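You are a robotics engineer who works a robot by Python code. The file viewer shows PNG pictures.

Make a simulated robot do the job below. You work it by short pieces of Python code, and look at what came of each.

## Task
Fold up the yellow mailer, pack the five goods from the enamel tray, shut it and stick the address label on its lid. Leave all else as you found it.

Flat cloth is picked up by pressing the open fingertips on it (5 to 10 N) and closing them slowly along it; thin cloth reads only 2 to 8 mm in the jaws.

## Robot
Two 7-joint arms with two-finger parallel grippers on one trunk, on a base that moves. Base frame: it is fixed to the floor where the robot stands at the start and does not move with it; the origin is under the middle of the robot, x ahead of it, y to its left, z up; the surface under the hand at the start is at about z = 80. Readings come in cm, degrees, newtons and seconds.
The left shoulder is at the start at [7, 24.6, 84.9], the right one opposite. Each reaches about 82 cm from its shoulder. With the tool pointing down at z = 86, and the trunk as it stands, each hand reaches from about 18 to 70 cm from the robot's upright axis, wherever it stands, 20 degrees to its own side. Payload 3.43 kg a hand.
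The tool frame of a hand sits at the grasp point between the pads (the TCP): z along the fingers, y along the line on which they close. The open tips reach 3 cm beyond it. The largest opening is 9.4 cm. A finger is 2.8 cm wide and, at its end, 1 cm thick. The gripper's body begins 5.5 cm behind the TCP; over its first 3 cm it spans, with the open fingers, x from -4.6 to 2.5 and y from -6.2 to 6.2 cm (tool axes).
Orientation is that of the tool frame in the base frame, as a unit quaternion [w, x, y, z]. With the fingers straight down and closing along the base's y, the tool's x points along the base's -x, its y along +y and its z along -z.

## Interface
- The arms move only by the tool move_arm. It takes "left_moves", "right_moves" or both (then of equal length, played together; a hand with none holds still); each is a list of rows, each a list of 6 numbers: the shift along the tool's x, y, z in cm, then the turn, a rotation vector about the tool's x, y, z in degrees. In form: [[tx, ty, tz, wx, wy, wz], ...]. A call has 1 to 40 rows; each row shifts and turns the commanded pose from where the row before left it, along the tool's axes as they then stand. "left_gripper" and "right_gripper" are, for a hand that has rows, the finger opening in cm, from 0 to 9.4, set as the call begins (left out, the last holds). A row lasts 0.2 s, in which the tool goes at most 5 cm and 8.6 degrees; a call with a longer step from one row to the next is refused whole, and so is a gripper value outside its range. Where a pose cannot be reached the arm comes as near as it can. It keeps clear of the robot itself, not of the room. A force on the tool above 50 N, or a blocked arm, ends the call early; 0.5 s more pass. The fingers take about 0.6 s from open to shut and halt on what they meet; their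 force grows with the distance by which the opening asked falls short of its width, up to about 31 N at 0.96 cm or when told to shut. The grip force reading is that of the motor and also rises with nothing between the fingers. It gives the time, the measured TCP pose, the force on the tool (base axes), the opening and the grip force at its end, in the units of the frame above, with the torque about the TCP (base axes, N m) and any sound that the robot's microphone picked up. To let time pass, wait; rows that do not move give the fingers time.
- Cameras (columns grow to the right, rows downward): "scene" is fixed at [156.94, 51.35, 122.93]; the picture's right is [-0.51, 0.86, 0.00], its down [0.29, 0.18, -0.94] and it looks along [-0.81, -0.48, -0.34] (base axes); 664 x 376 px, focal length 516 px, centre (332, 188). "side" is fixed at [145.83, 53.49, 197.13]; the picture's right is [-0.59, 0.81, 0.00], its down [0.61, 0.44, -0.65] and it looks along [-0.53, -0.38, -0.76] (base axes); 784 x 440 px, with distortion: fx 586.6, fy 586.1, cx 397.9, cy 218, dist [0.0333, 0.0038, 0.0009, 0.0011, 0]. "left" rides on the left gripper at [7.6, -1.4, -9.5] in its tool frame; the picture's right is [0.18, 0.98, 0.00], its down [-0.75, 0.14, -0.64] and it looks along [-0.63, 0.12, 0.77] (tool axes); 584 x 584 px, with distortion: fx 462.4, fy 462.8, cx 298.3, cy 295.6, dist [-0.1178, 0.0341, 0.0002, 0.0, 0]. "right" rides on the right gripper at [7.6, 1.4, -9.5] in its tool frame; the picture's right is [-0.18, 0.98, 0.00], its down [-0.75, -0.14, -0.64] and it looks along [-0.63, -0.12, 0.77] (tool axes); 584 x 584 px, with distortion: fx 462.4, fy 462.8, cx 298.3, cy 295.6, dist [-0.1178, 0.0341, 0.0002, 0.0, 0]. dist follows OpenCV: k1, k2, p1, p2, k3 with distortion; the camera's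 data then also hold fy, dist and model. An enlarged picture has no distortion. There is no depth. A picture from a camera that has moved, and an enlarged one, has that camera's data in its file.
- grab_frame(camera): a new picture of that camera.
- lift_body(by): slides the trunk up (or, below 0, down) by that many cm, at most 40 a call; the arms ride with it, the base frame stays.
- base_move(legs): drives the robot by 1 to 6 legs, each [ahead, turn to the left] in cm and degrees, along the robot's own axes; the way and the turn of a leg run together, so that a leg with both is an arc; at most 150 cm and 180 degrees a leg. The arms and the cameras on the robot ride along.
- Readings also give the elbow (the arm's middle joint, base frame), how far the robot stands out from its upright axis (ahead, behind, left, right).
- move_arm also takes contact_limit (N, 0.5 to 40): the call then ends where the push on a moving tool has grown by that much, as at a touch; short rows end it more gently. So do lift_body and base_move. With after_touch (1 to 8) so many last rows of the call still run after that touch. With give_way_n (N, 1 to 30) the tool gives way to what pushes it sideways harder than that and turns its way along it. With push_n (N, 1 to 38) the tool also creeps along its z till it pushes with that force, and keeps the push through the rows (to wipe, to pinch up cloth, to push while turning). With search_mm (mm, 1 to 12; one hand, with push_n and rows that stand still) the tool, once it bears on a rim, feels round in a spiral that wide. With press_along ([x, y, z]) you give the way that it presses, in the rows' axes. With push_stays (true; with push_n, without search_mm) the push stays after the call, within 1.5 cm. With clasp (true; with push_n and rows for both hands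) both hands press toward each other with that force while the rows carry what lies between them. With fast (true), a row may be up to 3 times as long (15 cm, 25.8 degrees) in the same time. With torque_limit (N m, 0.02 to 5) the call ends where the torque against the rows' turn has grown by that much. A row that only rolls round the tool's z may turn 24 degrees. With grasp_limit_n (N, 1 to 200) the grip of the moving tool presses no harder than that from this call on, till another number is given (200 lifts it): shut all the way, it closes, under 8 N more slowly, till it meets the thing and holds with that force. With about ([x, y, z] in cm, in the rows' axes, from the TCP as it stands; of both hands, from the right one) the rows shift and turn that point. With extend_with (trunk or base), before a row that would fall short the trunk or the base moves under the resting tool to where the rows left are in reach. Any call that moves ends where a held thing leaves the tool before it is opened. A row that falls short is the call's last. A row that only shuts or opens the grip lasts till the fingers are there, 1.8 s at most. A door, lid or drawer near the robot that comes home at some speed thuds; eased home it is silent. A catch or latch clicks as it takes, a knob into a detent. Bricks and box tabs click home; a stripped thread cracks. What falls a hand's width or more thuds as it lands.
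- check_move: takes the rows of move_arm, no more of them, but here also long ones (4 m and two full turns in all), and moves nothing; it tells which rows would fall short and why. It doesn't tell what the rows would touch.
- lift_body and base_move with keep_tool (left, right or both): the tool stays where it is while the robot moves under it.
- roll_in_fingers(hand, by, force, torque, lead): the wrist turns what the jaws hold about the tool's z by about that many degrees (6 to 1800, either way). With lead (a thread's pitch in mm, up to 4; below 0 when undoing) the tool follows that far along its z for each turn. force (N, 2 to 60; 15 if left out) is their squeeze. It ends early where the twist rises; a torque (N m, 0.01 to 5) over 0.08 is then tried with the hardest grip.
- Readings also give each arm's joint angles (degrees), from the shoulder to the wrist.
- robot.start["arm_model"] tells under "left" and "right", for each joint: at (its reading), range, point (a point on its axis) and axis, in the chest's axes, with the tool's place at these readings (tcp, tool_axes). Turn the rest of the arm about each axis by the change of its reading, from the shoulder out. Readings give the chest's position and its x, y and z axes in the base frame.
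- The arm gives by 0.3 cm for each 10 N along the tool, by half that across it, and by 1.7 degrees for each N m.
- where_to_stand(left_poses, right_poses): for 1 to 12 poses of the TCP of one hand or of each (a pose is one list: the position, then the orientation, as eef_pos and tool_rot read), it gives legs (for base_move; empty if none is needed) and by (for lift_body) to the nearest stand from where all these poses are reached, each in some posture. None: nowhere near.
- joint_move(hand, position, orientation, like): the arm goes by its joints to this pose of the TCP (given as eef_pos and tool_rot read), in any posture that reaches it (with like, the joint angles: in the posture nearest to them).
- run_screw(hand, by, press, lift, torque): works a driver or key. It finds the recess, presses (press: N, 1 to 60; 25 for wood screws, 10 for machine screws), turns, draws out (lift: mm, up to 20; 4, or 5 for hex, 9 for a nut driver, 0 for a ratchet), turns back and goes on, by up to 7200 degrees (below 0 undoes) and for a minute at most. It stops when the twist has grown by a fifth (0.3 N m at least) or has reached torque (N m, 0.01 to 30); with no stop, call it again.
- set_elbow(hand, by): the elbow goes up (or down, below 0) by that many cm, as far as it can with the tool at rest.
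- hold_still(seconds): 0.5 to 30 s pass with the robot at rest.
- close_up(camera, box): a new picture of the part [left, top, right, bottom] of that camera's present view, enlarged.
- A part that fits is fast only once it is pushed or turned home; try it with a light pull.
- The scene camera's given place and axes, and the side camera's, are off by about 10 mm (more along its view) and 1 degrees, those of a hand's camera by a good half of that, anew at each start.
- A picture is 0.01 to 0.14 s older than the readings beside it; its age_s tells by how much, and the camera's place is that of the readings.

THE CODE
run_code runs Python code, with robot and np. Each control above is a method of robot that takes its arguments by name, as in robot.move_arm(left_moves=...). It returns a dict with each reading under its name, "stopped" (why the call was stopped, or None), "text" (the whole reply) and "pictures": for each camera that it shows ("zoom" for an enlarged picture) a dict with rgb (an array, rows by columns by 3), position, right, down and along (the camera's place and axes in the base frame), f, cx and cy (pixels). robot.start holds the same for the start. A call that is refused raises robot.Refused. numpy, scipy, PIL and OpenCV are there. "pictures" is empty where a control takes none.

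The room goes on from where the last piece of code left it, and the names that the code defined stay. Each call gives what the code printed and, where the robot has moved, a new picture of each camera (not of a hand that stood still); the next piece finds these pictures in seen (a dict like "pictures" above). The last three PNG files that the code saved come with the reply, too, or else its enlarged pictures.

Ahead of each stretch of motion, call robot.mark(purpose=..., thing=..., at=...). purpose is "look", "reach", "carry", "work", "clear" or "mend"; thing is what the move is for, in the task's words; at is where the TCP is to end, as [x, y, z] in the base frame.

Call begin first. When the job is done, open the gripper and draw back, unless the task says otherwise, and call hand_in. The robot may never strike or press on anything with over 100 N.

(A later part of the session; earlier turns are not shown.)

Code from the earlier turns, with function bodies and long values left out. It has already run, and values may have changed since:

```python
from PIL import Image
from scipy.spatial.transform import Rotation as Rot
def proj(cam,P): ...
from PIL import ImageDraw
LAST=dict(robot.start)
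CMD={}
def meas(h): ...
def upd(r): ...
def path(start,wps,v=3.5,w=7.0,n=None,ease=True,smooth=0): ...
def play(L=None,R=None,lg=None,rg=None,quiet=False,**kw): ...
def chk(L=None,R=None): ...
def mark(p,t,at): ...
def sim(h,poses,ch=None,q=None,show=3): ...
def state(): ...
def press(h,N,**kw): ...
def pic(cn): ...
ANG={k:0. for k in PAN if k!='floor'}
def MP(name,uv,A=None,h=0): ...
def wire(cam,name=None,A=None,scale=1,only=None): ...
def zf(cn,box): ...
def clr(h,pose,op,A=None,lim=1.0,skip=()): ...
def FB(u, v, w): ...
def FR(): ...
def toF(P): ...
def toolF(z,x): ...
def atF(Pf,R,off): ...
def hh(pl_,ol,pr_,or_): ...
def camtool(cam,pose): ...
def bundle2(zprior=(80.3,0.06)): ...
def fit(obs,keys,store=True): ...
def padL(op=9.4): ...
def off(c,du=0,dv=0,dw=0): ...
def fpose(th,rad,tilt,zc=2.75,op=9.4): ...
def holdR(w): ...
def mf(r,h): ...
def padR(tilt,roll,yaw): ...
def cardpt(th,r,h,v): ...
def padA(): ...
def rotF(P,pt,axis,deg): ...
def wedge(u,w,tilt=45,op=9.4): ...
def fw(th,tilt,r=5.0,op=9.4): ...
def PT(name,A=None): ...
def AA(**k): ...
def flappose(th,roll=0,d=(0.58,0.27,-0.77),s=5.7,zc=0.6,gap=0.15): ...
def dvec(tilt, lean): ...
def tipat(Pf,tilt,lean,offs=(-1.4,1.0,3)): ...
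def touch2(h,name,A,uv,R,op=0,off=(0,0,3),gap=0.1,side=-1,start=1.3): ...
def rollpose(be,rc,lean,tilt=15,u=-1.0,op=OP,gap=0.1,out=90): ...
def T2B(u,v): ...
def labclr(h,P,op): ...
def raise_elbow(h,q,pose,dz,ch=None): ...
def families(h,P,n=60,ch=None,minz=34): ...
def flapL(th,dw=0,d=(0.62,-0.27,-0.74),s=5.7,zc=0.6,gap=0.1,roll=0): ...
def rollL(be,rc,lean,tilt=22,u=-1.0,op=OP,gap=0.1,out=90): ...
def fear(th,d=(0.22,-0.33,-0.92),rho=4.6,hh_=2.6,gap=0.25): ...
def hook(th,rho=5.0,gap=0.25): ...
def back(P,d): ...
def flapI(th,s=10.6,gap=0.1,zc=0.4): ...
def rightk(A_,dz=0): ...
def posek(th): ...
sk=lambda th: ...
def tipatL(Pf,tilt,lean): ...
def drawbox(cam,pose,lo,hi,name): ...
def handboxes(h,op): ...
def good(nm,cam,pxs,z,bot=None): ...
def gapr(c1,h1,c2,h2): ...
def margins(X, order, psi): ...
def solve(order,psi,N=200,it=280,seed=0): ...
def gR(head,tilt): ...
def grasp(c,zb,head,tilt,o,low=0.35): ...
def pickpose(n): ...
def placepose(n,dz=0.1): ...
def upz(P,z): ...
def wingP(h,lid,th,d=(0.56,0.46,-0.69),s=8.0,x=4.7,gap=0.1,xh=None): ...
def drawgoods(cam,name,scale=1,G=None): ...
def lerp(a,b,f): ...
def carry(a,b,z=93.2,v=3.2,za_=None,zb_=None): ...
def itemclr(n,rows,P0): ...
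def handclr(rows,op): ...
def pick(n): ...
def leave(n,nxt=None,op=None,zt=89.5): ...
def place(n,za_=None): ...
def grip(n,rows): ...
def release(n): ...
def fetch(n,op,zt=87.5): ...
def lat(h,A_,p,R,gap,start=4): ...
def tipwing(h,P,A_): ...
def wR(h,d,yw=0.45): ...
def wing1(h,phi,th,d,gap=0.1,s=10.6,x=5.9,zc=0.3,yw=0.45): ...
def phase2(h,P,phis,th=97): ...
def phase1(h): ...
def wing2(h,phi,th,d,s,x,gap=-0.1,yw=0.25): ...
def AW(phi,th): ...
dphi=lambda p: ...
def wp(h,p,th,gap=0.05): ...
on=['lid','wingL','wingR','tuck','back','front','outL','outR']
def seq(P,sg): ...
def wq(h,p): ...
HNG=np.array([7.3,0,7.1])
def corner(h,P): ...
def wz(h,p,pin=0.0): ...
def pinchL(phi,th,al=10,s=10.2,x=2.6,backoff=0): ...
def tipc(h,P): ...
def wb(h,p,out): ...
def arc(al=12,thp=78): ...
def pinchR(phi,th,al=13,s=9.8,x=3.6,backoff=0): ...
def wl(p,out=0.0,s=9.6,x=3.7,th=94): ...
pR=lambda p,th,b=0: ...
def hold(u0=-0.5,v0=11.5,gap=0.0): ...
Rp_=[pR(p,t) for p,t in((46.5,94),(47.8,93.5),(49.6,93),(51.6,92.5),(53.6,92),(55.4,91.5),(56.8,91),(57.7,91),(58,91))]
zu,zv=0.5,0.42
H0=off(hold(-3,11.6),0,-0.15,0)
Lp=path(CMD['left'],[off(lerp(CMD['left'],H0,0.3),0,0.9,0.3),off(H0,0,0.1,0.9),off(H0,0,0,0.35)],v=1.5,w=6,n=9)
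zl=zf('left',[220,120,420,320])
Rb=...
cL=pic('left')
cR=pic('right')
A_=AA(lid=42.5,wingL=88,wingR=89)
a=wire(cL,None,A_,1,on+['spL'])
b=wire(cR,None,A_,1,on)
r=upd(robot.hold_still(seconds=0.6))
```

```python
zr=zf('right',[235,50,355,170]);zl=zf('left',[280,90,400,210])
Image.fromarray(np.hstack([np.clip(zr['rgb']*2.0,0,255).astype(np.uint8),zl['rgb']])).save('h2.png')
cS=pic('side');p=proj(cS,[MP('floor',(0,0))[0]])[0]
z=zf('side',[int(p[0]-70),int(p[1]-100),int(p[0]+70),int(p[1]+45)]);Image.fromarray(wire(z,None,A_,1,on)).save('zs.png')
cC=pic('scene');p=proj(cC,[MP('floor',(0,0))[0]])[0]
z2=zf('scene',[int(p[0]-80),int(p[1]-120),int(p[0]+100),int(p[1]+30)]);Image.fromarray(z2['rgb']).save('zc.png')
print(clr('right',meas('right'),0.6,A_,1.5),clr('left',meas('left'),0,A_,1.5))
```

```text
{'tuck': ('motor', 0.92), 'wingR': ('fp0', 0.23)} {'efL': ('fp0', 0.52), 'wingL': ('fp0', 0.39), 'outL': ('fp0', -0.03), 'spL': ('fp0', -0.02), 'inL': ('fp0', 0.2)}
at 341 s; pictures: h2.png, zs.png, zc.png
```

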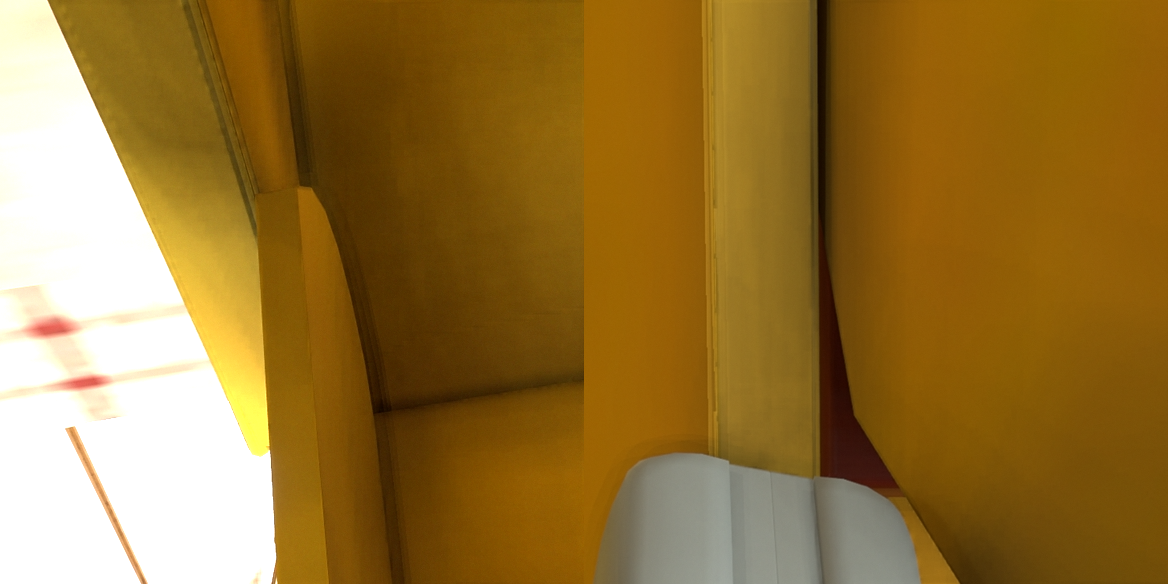

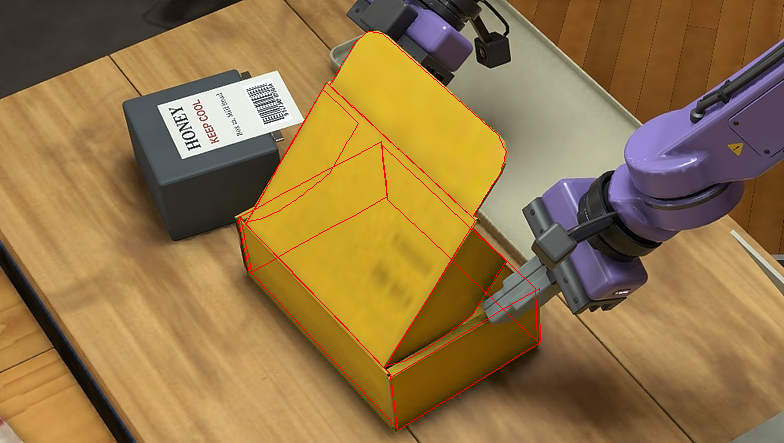

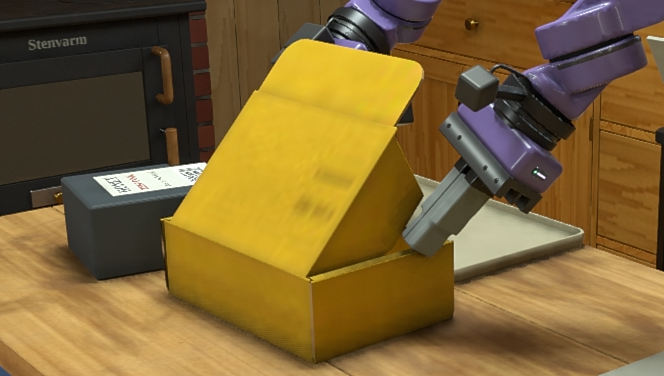

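```python
mark('work','right wing of the mailer lid',pR(43,91.5)[0])
r=play(None,[pR(42.7,90),pR(43,91.5)]+[pR(43,91.5)]*3)
def lidM(r,h='right'):
    F_=mf(r,h);T_=FR().T@np.array(r[h+'_wrist_torque']);d=toF(meas(h)[0])-HNG
    return F_,T_,round((d[2]*F_[0]-d[0]*F_[2])/100+T_[1],2)
print(lidM(r),toF(meas('right')[0])-toF(CMD['right'][0]))
```

```text
t=342.3 stop=None
 right p=[65.55, -28.03, 93.87] F=[0.4, 0.5, -0.7] T=[-0.04, 0.37, -0.05] w=0.2 g=19.0
 right joints allow a turn about the tool's z of: [320.0, -70.0]
(array([-0.58,  0.63,  0.11]), array([-0.13,  0.35, -0.05]), np.float64(0.32)) [-0.14 -0.14  0.09]
at 342 s; pictures: scene, right, side
```

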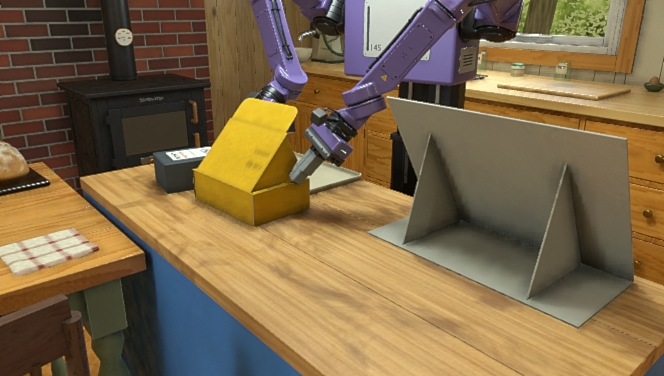

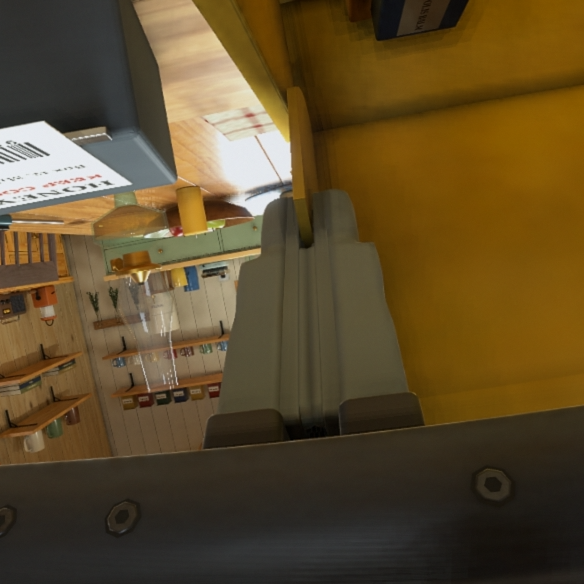

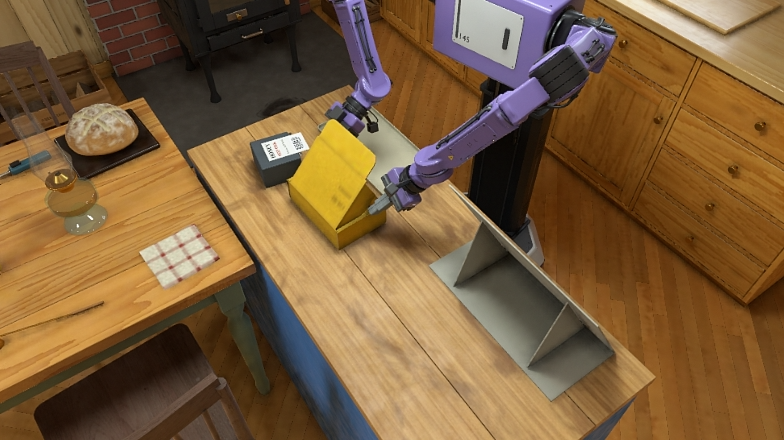

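```python
mark('clear','right wing of the mailer lid',pR(39,90)[0])
r=play(None,[pR(42,91),pR(40.3,90.5),pR(39,90)]+[pR(39,90)]*4)
print(lidM(r),toF(meas('right')[0])-toF(CMD['right'][0]),mf(r,'left'),r['left_wrist_torque'])
zr=zf('right',[235,50,355,170]);zl=zf('left',[280,90,400,210])
Image.fromarray(np.hstack([np.clip(zr['rgb']*2.0,0,255).astype(np.uint8),zl['rgb']])).save('h2.png')
```

```text
t=343.8 stop=None
 right p=[66.09, -28.22, 94.73] F=[-0.5, -0.8, 0.4] T=[-0.02, 0.28, -0.08] w=0.2 g=18.8
 right joints allow a turn about the tool's z of: [320.0, -80.0]
(array([-0.06, -0.87, -0.04]), array([-0.09,  0.27, -0.08]), np.float64(0.26)) [-0.05 -0.07  0.14] [ 0.41  1.91 10.33] [-0.1, -0.01, 0.02]
at 344 s; pictures: scene, right, side, h2.png
```

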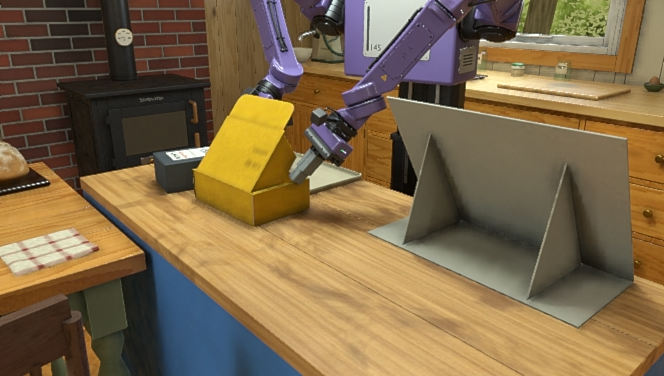

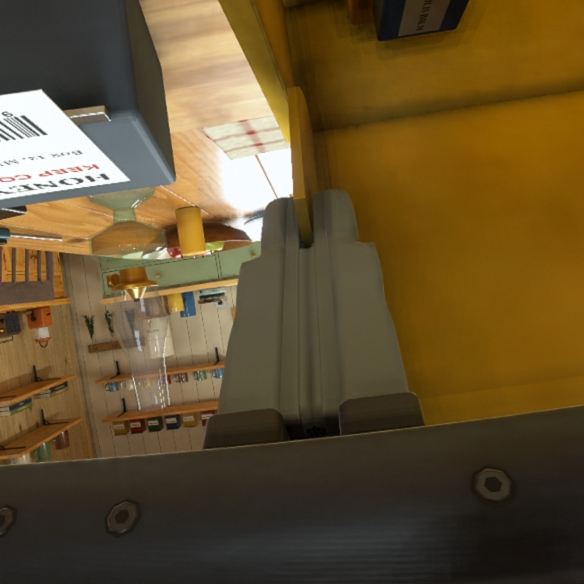

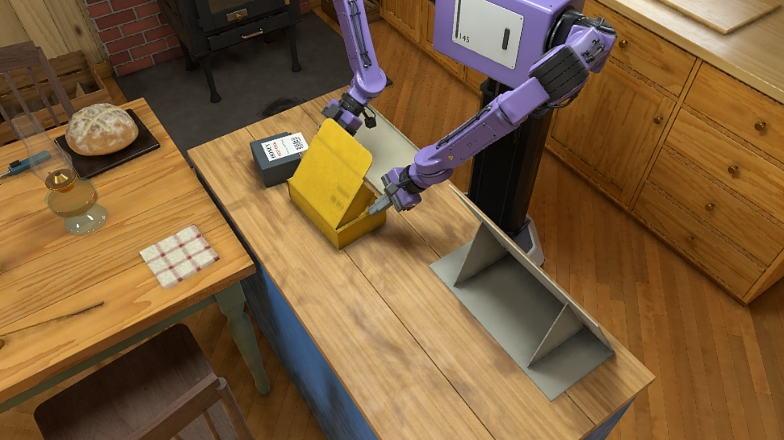

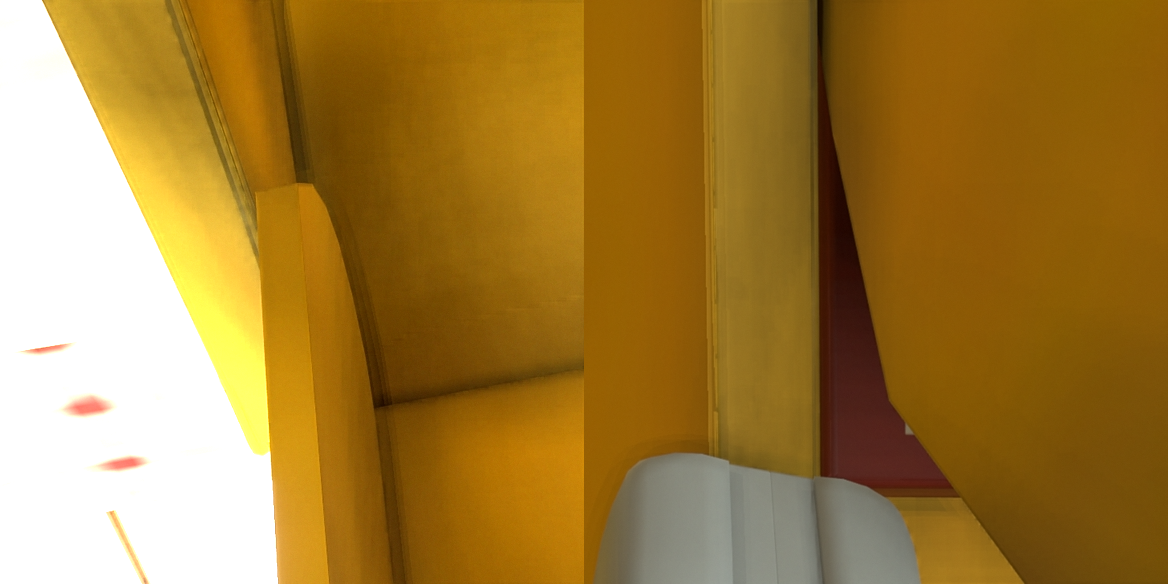

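```python
r=play(None,[CMD['right']]*5,rg=0,grasp_limit_n=4)
print(lidM(r),toF(meas('right')[0])-toF(CMD['right'][0]),mf(r,'left'),r['left_wrist_torque'])
print(np.degrees(Rot.from_matrix(meas('right')[1]@CMD['right'][1].T).as_rotvec())@FR())
cL=pic('left');cR=pic('right');A_=AA(lid=39,wingL=88,wingR=90)
a=wire(cL,None,A_,1,on+['spL']);b=wire(cR,None,A_,1,on+['spR'])
Image.fromarray(np.hstack([a,b])).save('h.png')
```

```text
t=344.9 stop=None
 right p=[65.99, -28.27, 94.79] F=[0.0, -1.7, 0.0] T=[0.0, 0.09, -0.07] w=0.24 g=5.0
 right joints allow a turn about the tool's z of: [320.0, -80.0]
(array([ 0.61, -1.54, -0.2 ]), array([-0.02,  0.09, -0.07]), np.float64(0.11)) [-0.14 -0.15  0.2 ] [ 0.48  2.12 10.14] [-0.09, -0.01, 0.05]
[0.18 0.46 0.25]
at 345 s; pictures: scene, side, h.png
```

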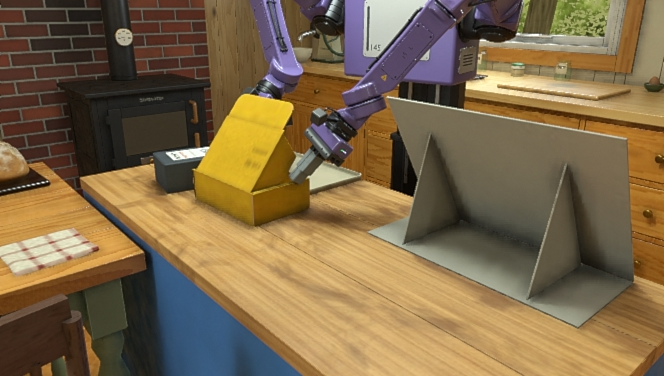

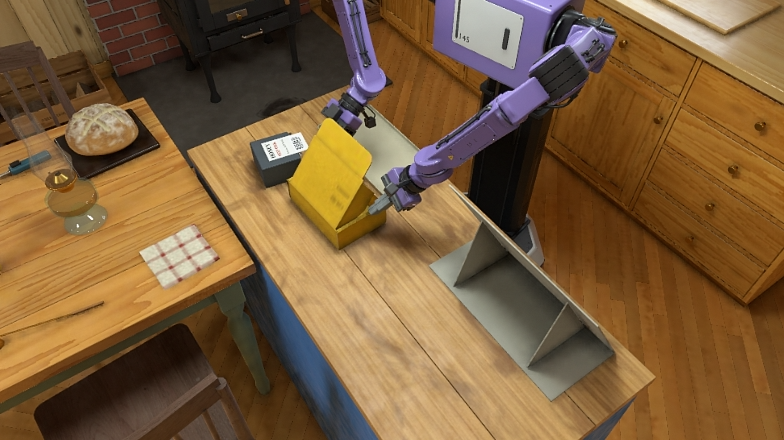

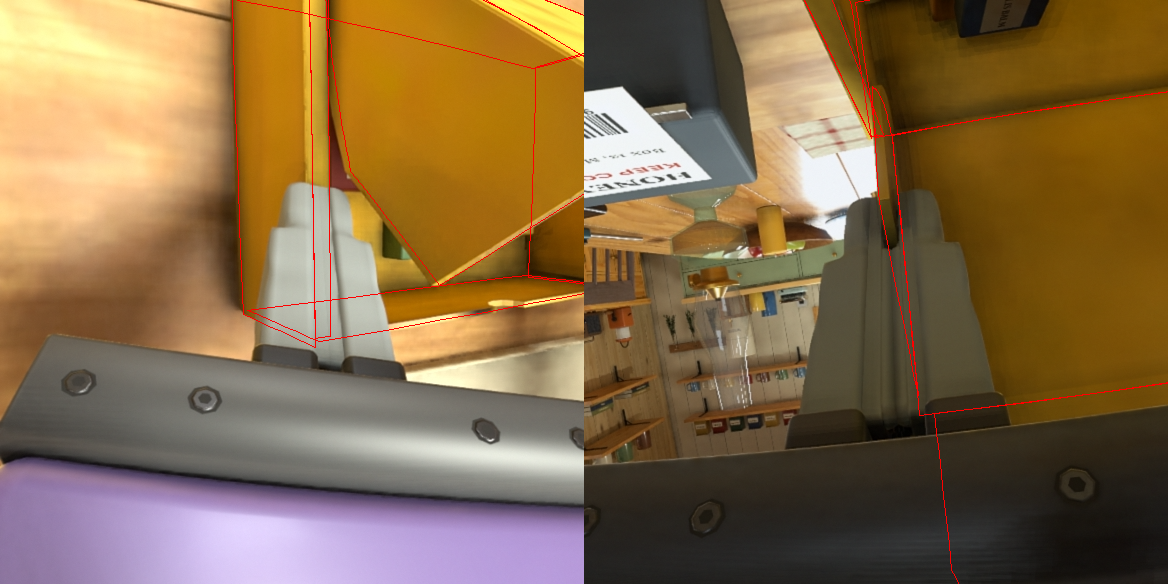

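```python
mark('clear','right wing of the mailer lid',CMD['right'][0])
r=play(None,[CMD['right']]*2,rg=1.8,grasp_limit_n=200)
print(lidM(r))
cL=pic('left');cR=pic('right')
a=wire(cL,None,A_,1,on+['spL']);b=wire(cR,None,A_,1,on+['spR'])
Image.fromarray(np.hstack([a,b])).save('h.png')
```

```text
t=346.6 stop=None
 right p=[66.11, -28.15, 94.71] F=[-0.1, -0.6, 0.0] T=[0.02, 0.0, 0.01] w=1.76 g=0.0
 right joints allow a turn about the tool's z of: [320.0, -80.0]
(array([ 0.29, -0.12, -0.1 ]), array([0.02, 0.01, 0.01]), np.float64(0.02))
at 347 s; pictures: scene, right, side, h.png
```

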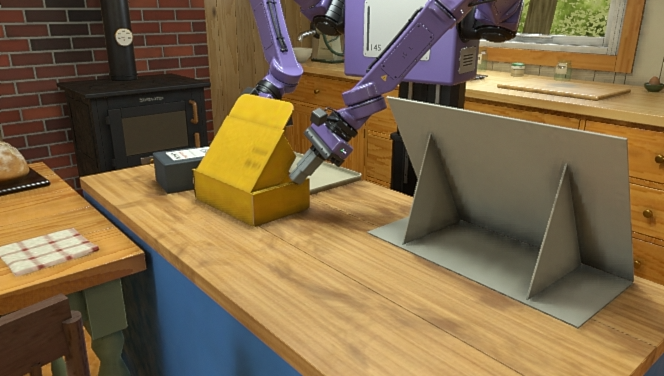

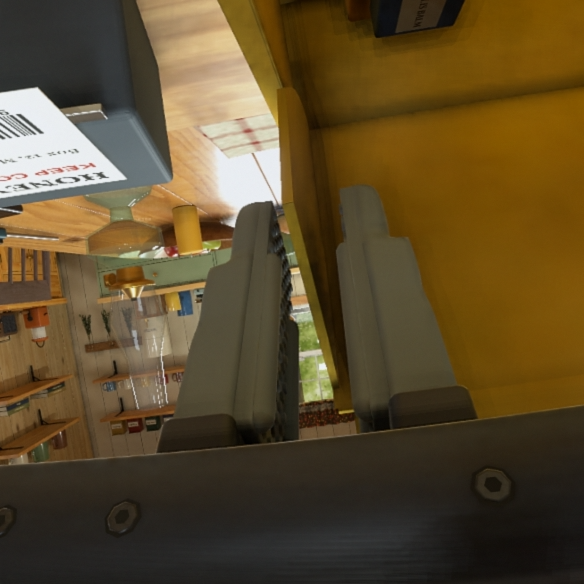

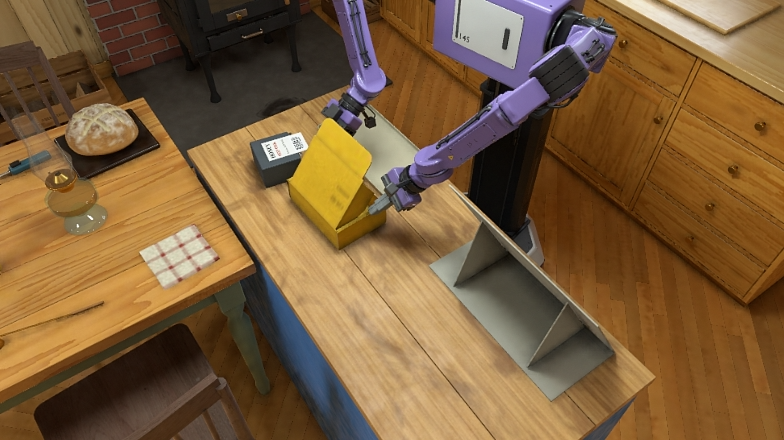

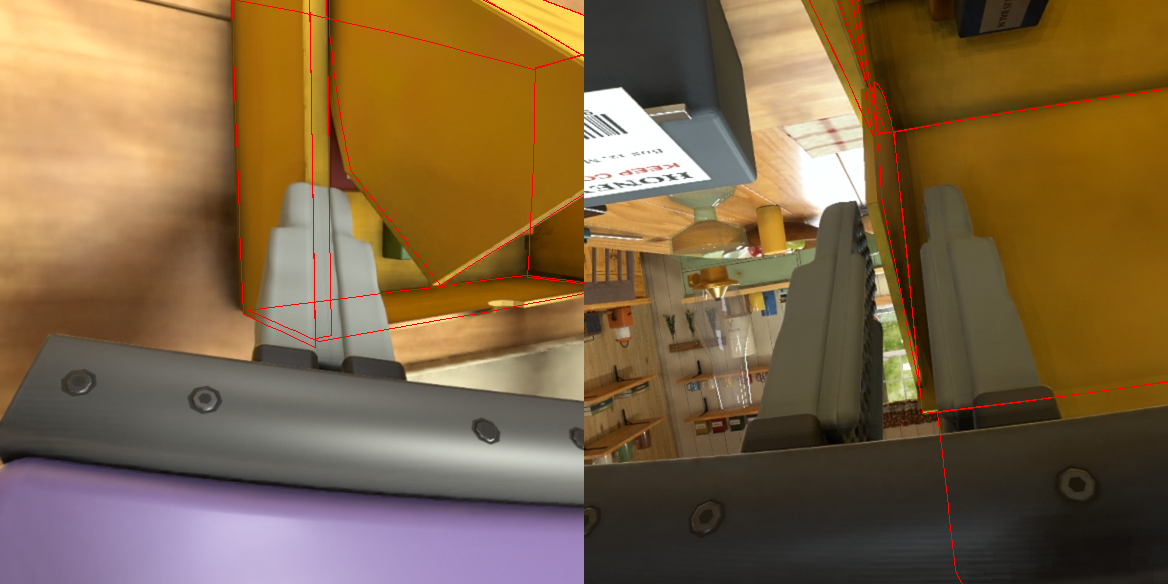

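```python
ANG.update(lid=39,wingL=88,wingR=87.5,tuck=1.5)
cC=pic('scene');P=meas('left');p=proj(cC,[P[0]+P[1][:,2]*1])[0]
z2=zf('scene',[int(p[0]-25),int(p[1]-22),int(p[0]+25),int(p[1]+22)])
im=Image.fromarray(z2['rgb']);d=ImageDraw.Draw(im)
for y in(-1,):
    pts=[P[0]+P[1]@np.array(a,float) for a in((1.4,y,-1),(1.4,y,3),(-1.4,y,3),(-1.4,y,-1))];uv=proj(z2,pts);d.line([tuple(a) for a in uv],fill=(255,0,0))
im.save('zc.png')
print(handboxes('right',0))
VP=2.5
Rt=toolF((np.sin(np.radians(40)),0,-np.cos(np.radians(40))),(-1,0,0))
print(FR().T@Rt)
def tipT(phi,tau): return MP('tuck',(34.8,VP),AA(lid=phi,tuck=tau))[0]
XO=0.35
def edgeP(phi,tau,bk=0.0): return (tipT(phi,tau)-Rt@np.array([XO,0,3+bk]),Rt)
hovT=edgeP(39,1.5,1.3)
c0=CMD['right'];w1=back(c0,3.6)
w2=lerp(w1,hovT,0.45);w2=(FB(-12.6,-5.5,21.2),w2[1]);w3=(FB(-10.6,1.0,25.6),Rt)
print(toF(c0[0]),toF(w1[0]),toF(hovT[0]))
R1=path(c0,[w1],v=1.8,n=3,ease=False);R2=path(w1,[w2,w3,hovT],v=3.0,smooth=1)
for i,b in enumerate(R1+R2): print(i,toF(b[0]),clr('right',b,1.8 if i<5 else 0,AA(),1.6),hh(meas('left'),b,0,0) if False else '')
sim('right',R1+R2); print(chk(None,R1+R2))
```

```text
{'fp0': ([-1.4, 0.0, 0.5], [1.4, 1.0, 3]), 'fp1': ([-1.4, 0.0, -1], [1.4, 1.5, 0.5]), 'fp2': ([-1.4, 0.0, -5.5], [1.4, 2.0, -1]), 'fm0': ([-1.4, -1.0, 0.5], [1.4, -0.0, 3]), 'fm1': ([-1.4, -1.5, -1], [1.4, -0.0, 0.5]), 'fm2': ([-1.4, -2.0, -5.5], [1.4, -0.0, -1]), 'body': ([-2.5, -5.0, -8.5], [2.5, 5.0, -5.5]), 'motor': ([-4.65, -1.6, -9.8], [-2.5, 1.6, -6.2]), 'body2': ([-3.0, -5.5, -11.5], [3.0, 5.5, -8.5]), 'cam': ([5.8, -0.40000000000000013, -12.6], [10.2, 3.2, -8.3]), 'strut': ([3, 0.19999999999999996, -14], [7, 2.5999999999999996, -11]), 'wrist': ([-4, -4, -22], [4, 4, -11.5])}
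[[-0.77  0.    0.64]
 [ 0.    1.    0.  ]
 [-0.64  0.   -0.77]]
[ -4.03 -10.2   14.59] [ -6.91 -10.2   16.75] [-8.22  2.5  26.5 ]
0 [ -4.99 -10.2   15.31] {'wingR': ('fm0', 0.67)} 
1 [ -5.95 -10.2   16.03] {'wingR': ('fm0', 0.72)} 
2 [ -6.91 -10.2   16.75] {'wingR': ('fm0', 1.43)} 
3 [-8.07 -9.24 17.66] {} 
4 [-9.69 -7.9  18.93] {} 
5 [-11.27  -6.29  20.39] {} 
6 [-11.94  -4.42  21.87] {} 
7 [-11.61  -2.27  23.39] {} 
8 [-10.7   -0.13  24.82] {} 
9 [-9.46  1.51 25.89] {} 
10 [-8.22  2.5  26.5 ] {'tuck': ('fm0', 1.3)} 
2 [134.  15.  21. 130.  15.  65. -50.] err 0.00 stand 31.6 elb [-37. -33.  58.] wr [-31. -18.  28.] d 31.9
5 [142.  13.  31. 135.  33.  64. -57.] err 0.00 stand 28.1 elb [-39. -31.  61.] wr [-34. -13.  33.] d 29.6
8 [145.  11.  41. 125.  61.  59. -76.] err 0.00 stand 22.3 elb [-41. -30.  62.] wr [-31.  -8.  39.] d 34.4
10 [143.   9.  43. 116.  68.  59. -85.] err 0.00 stand 19.7 elb [-40. -29.  62.] wr [-28.  -5.  41.] d 38.2
every row is in reach
at 347 s; pictures: scene, side, zc.png
```

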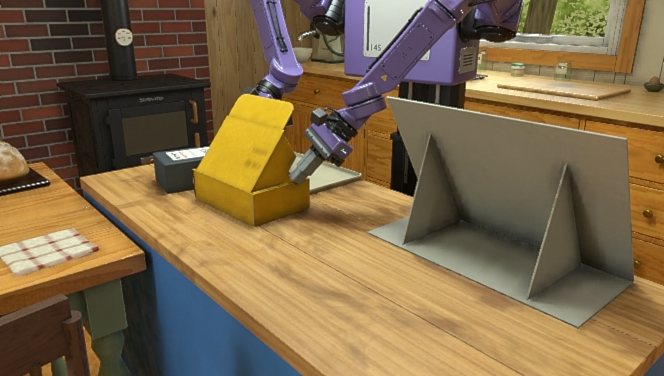

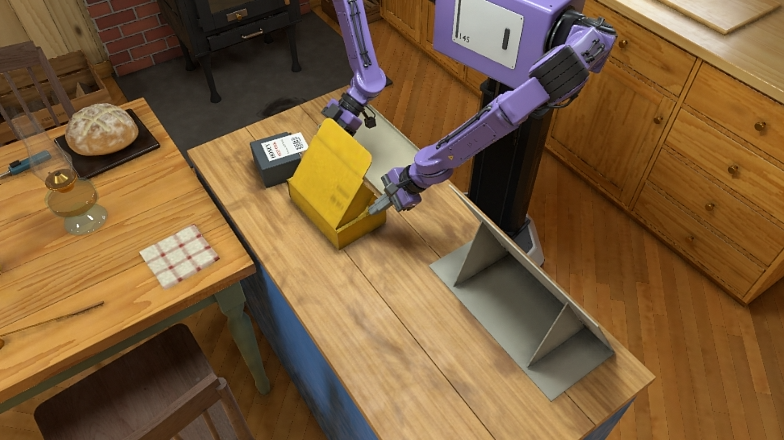

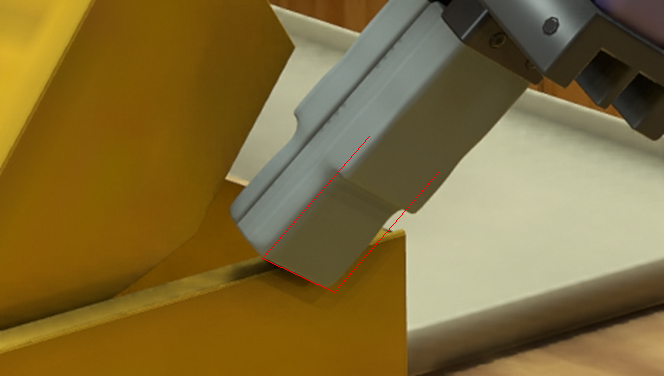

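```python
XO=0.45;hovT=edgeP(39,1.5,1.0)
R2=path(w1,[w2,w3,hovT],v=3.0,smooth=1)
print([hh(meas('left'),0,b,0) for b in R2[-3:]])
mark('reach','tuck flap of the mailer',hovT[0])
r=play(None,R1,quiet=True);r=play(None,R2,rg=0)
cL=pic('left');cR=pic('right');cS=pic('side');cC=pic('scene')
b=wire(cR,'h.png',AA(),1,on)
P=meas('right');tp=P[0]+P[1][:,2]*3
p=proj(cC,[tp])[0];z2=zf('scene',[int(p[0]-50),int(p[1]-30),int(p[0]+50),int(p[1]+30)]);wire(z2,'zc.png',AA(),1,['tuck'])
p=proj(cS,[tp])[0];z=zf('side',[int(p[0]-50),int(p[1]-30),int(p[0]+50),int(p[1]+30)]);wire(z,'zs.png',AA(),1,['tuck'])
print(toF(P[0])-toF(hovT[0]),mf(r,'left'))
```

```text
[('fp0', 11.0), ('fp0', 9.6), ('fp0', 8.8)]
t=349.9 stop=None
 right p=[65.67, -14.92, 106.32] F=[0.3, 0.0, 0.3] T=[0.04, 0.02, -0.02] w=0.01 g=24.2
 right joints allow a turn about the tool's z of: [360.0, -90.0]
[ 0.04 -0.03 -0.01] [1.79 2.23 9.6 ]
at 350 s; pictures: scene, right, side, h.png, zc.png, zs.png
```

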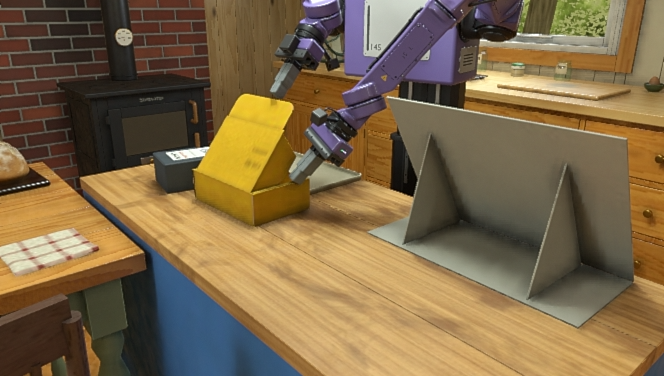

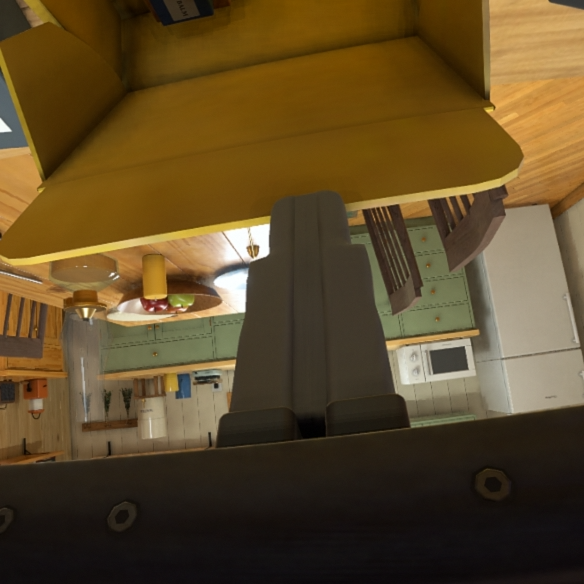

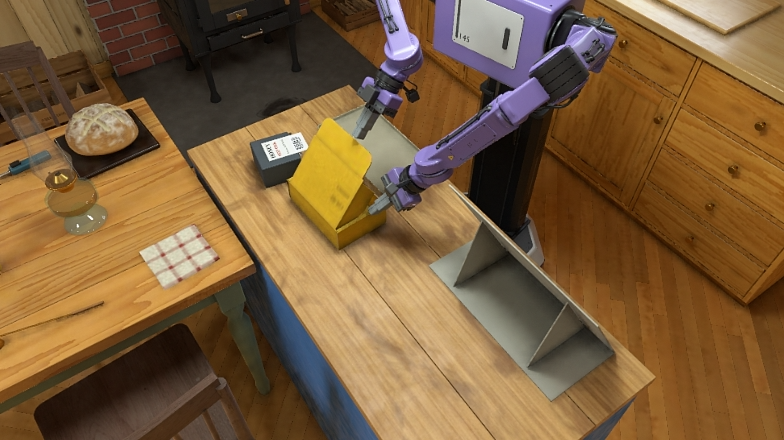

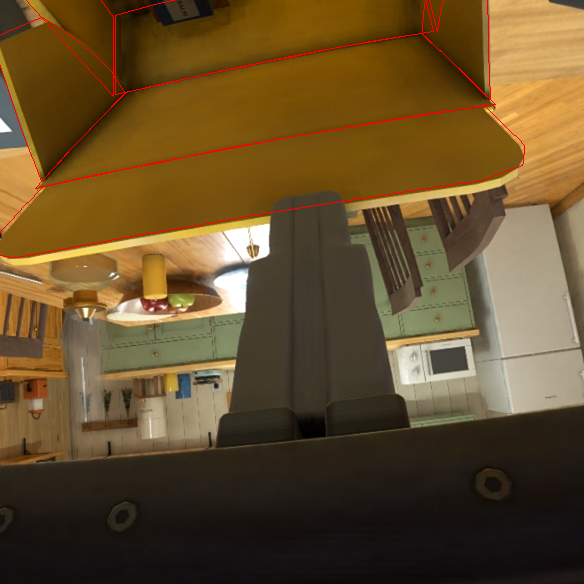

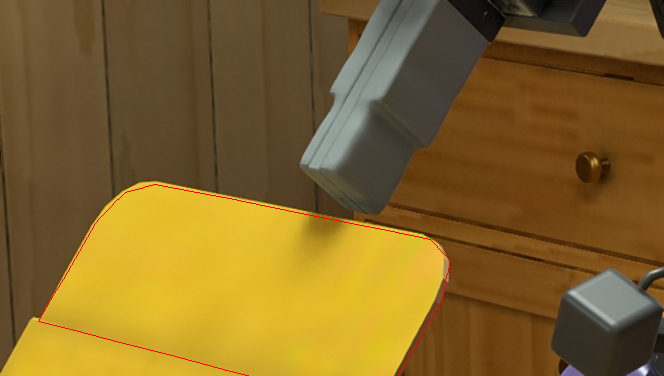

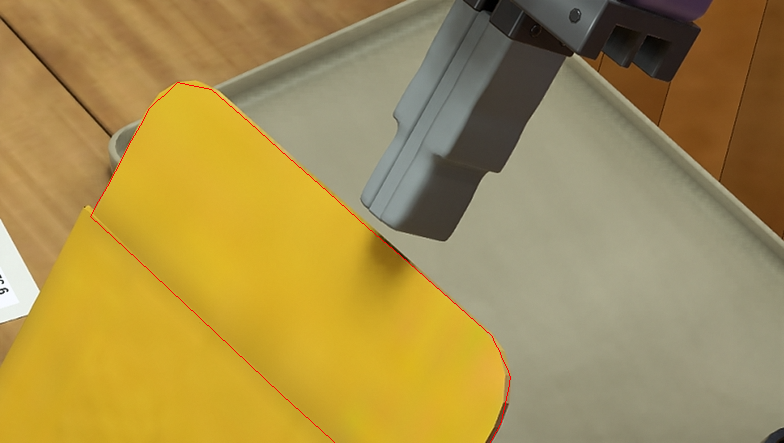

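```python
o=fit([(cR,'tuck',(34.8,7.7),(507,179)),(cR,'tuck',(34.8,-7.7),(22,262)),(cR,'lid',(28.55,10.2),(494,108)),(cR,'lid',(28.55,-10.2),(41,188))],['lid','tuck'],store=False)
mark('work','hold the mailer by its left wall',H0[0])
r=press('left',16)
A0=AA(**o)
def piv(phi,tau): return MP('tuck',(34.8,VP),AA(lid=phi,tuck=tau),h=-0.15)[0]
def foldP(phi,tau,bk=0.0):
    if (90-phi)-tau>-40: return (piv(phi,tau)-Rt@np.array([0.35,0,3+bk]),Rt)
    return (MP('tuck',(34.8-1.7,VP),AA(lid=phi,tuck=tau),h=-0.15)[0]-Rt@np.array([-1.35,0,3+bk]),Rt)
t0=foldP(o['lid'],o['tuck']);print(toF(t0[0]),toF(CMD['right'][0]))
mark('work','tuck flap of the mailer',t0[0])
r=play(None,[foldP(o['lid'],o['tuck'],b) for b in(0.55,0.25,0.05,-0.1,-0.25)],contact_limit=3)
print(mf(r,'right'),Rt.T@(meas('right')[0]-t0[0]),mf(r,'left'))
cR=pic('right');b=wire(cR,'h.png',A0,1,on)
```

```text
{'lid': 38.36, 'tuck': 2.52} res [-26.   4.  -5.  -2.   1.  -0.  -5.   3.]
t=350.8 stop=None
 left p=[71.69, -5.7, 89.89] F=[0.5, 1.3, 17.1] T=[-0.22, -0.03, 0.04] w=0.01 g=24.4
 left joints allow a turn about the tool's z of: [250.0, -170.0]
[-7.18  2.5  25.67] [-7.95  2.5  26.33]
  ! right off by [-0.28 -0.08  0.33] 0.1 deg
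t=352.0 stop=None
 right p=[66.26, -15.2, 105.81] F=[-1.9, 0.1, 2.4] T=[-0.04, -0.01, -0.01] w=0.01 g=23.9
 right joints allow a turn about the tool's z of: [360.0, -90.0]
[-1.86 -0.39  2.4 ] [-0.02 -0.15 -0.16] [ 1.46  1.53 16.4 ]
at 352 s; pictures: scene, right, side, h.png
```

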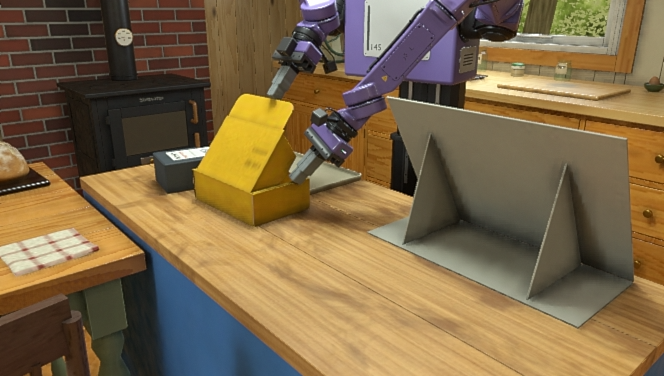

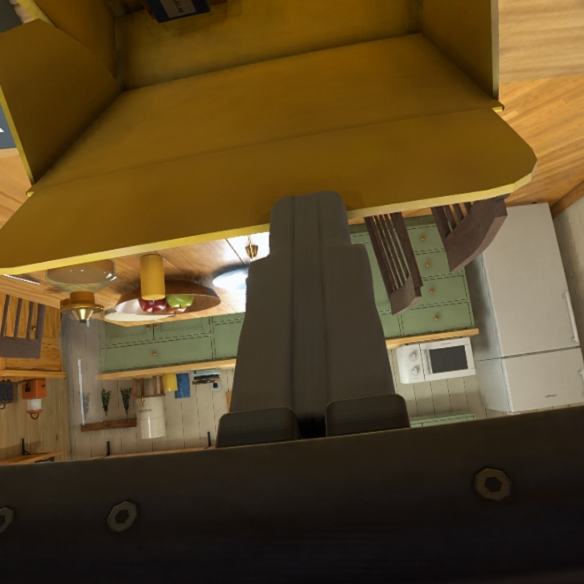

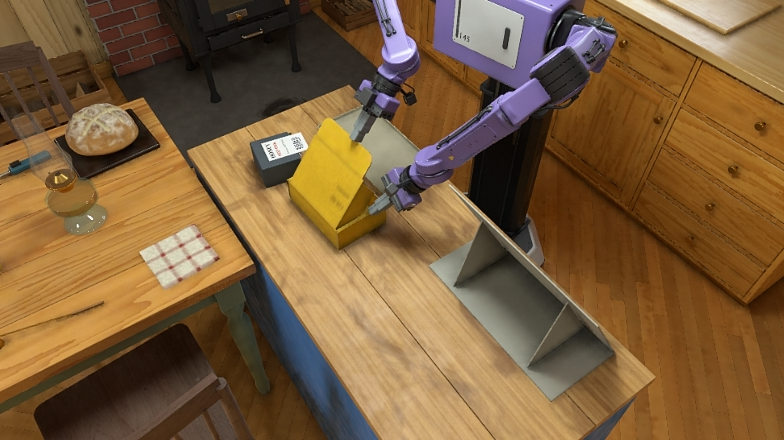

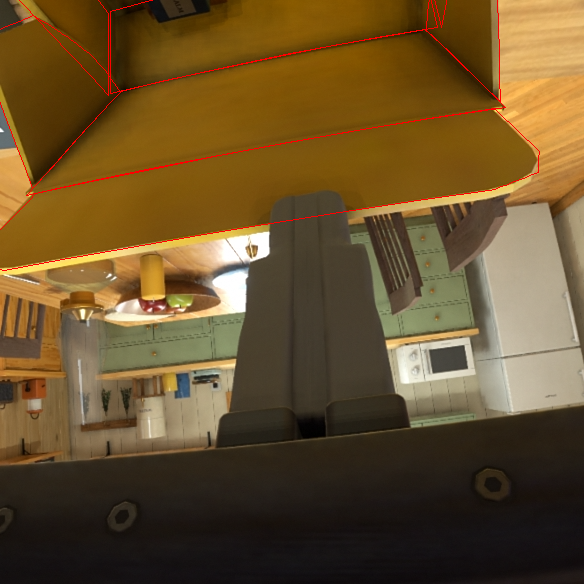

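```python
S1=[(39,3.2),(40.2,4.5),(41.5,7),(42.7,11),(43.7,16),(44.5,22),(45,29),(45.5,36),(45.8,43),(46,48),(46,50),(46,50),(46,50)]
R1=[foldP(p,t,-0.32) for p,t in S1]
for (p,t),b in list(zip(S1,R1))[::3]: print(p,t,toF(b[0]),clr('right',b,0,AA(lid=p,tuck=t),1.5))
mark('work','tuck flap of the mailer',R1[-1][0])
r=play(None,R1)
print(mf(r,'right'),Rt.T@(meas('right')[0]-R1[-1][0]),mf(r,'left'))
A_=AA(lid=46,tuck=50)
cL=pic('left');cR=pic('right')
a=wire(cL,None,A_,1,on+['spL']);b=wire(cR,None,A_,1,on+['spR'])
Image.fromarray(np.hstack([a,b])).save('h.png')
cC=pic('scene');P=meas('right');tp=P[0]+P[1][:,2]*3
p=proj(cC,[tp])[0];z2=zf('scene',[int(p[0]-70),int(p[1]-40),int(p[0]+70),int(p[1]+40)]);wire(z2,'zc.png',A_,1,['tuck','lid']);
```

```text
39 3.2 [-7.21  2.5  25.23] {'tuck': ('fp0', -0.31)}
42.7 11 [-8.77  2.5  23.72] {'tuck': ('fp0', -0.28)}
45 29 [-10.2    2.5   21.37] {'tuck': ('fp0', -0.24)}
46 48 [-10.65   2.5   19.04] {'tuck': ('fp0', -0.2)}
46 50 [-10.64   2.5   18.82] {'tuck': ('fp0', -0.2)}
  ! right off by [-0.65 -0.15  0.36] 0.6 deg
t=354.7 stop=None
 right p=[62.4, -14.34, 99.18] F=[-10.4, -3.7, 5.6] T=[-0.11, 0.11, -0.07] w=0.01 g=24.1
 right joints allow a turn about the tool's z of: [360.0, -110.0]
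[-7.47 -6.06  5.37] [ 0.22 -0.31 -0.65] [ 3.98  2.6  15.43]
at 355 s; pictures: scene, right, side, h.png, zc.png
```

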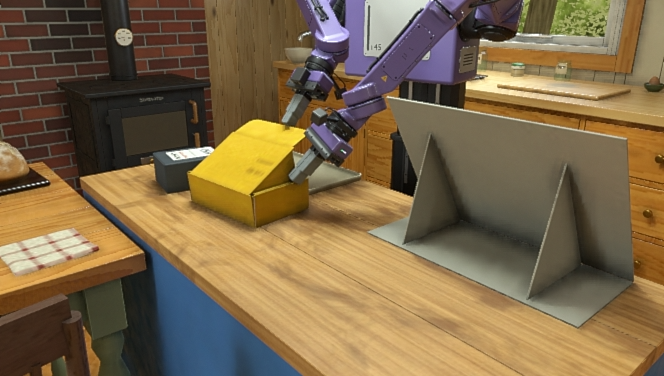

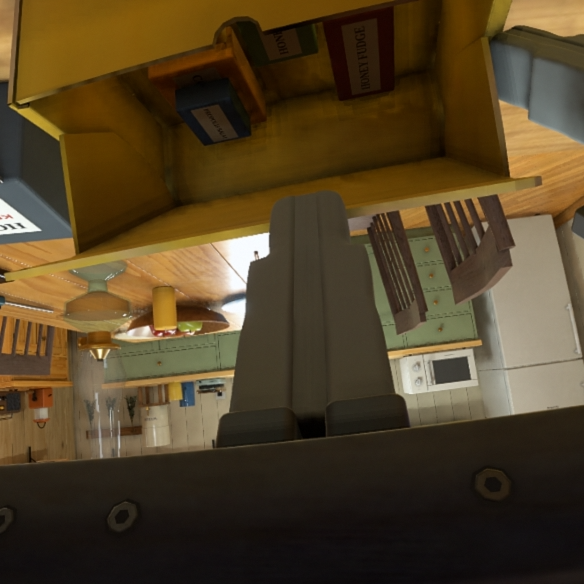

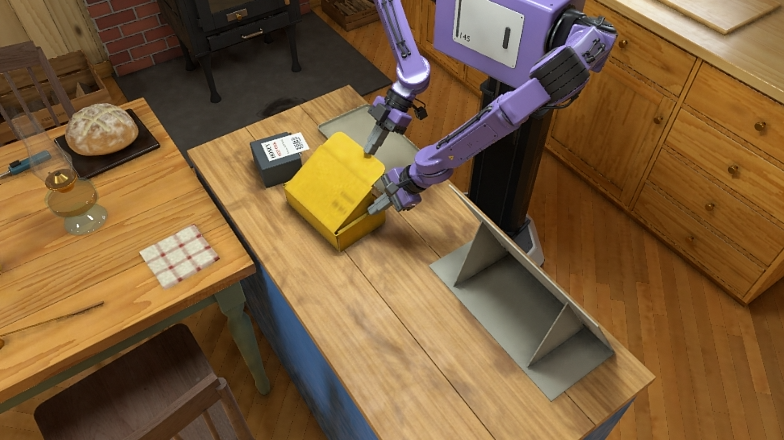

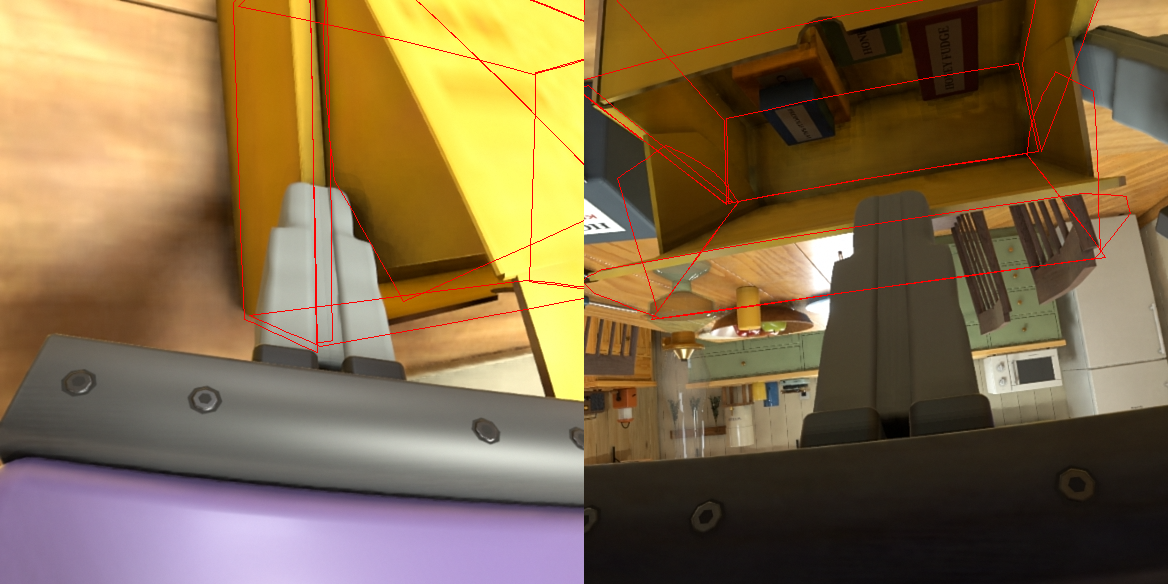

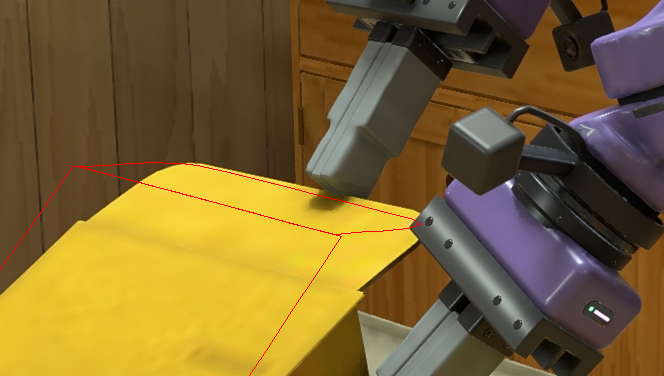

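```python
cS=pic('side');cC=pic('scene')
p=proj(cS,[MP('floor',(0,0))[0]])[0]
zS=zf('side',[int(p[0]-70),int(p[1]-90),int(p[0]+80),int(p[1]+50)]);Image.fromarray(zS['rgb']).save('zs.png')
p=proj(cC,[MP('floor',(0,0))[0]])[0]
zC=zf('scene',[int(p[0]-75),int(p[1]-95),int(p[0]+85),int(p[1]+30)]);Image.fromarray(zC['rgb']).save('zc.png')
Image.fromarray(np.hstack([cL['rgb'],np.clip(cR['rgb']*1.8,0,255).astype(np.uint8)])).save('h.png')
print(LAST['text'])
```

```text
time: 354.7
left_eef_pos: [71.72, -5.76, 89.9]
left_tool_rot: [0.25, 0.922, -0.157, 0.25]
left_ft_force: [4.2, 1.7, 16.3]
left_mean force: [4.52, 1.49, 15.43]
left_still pressing with: 16
left_wrist_torque: [-0.21, -0.14, 0.08]
left_gripper_width: 0.01
left_grasp_force: 24.2
left_joint angles: [112.7, 15.2, 32.5, 96.6, 18.1, 6.1, 136.6]
left_elbow: [52.11, 23.51, 128.83]
right_eef_pos: [62.4, -14.34, 99.18]
right_tool_rot: [0.336, 0.123, 0.933, -0.048]
right_ft_force: [-10.4, -3.7, 5.6]
right_mean force: [-8.78, -3.93, 5.37]
right_wrist_torque: [-0.11, 0.11, -0.07]
right_gripper_width: 0.01
right_grasp_force: 24.1
right_joint angles: [135.1, 3.9, 40.9, 119.8, 55.4, 59.7, -69.1]
right_elbow: [41.66, -31.26, 139.09]
right joints allow a turn about the tool's z of: [360.0, -110.0]
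trunk travel left (down, up): [-78.0, 6.0]
robot x, y, heading: [15.31, -3.97, -5.4]
stands out: [60.7, 27.2, 37.8, 32.2]
chest position: [14.81, -3.86, 120.01]
chest axes: [[0.9956, -0.094, 0.0033], [0.094, 0.9956, 0.0004], [-0.0033, -0.0001, 1.0]]
at 355 s; pictures: zs.png, zc.png, h.png
```

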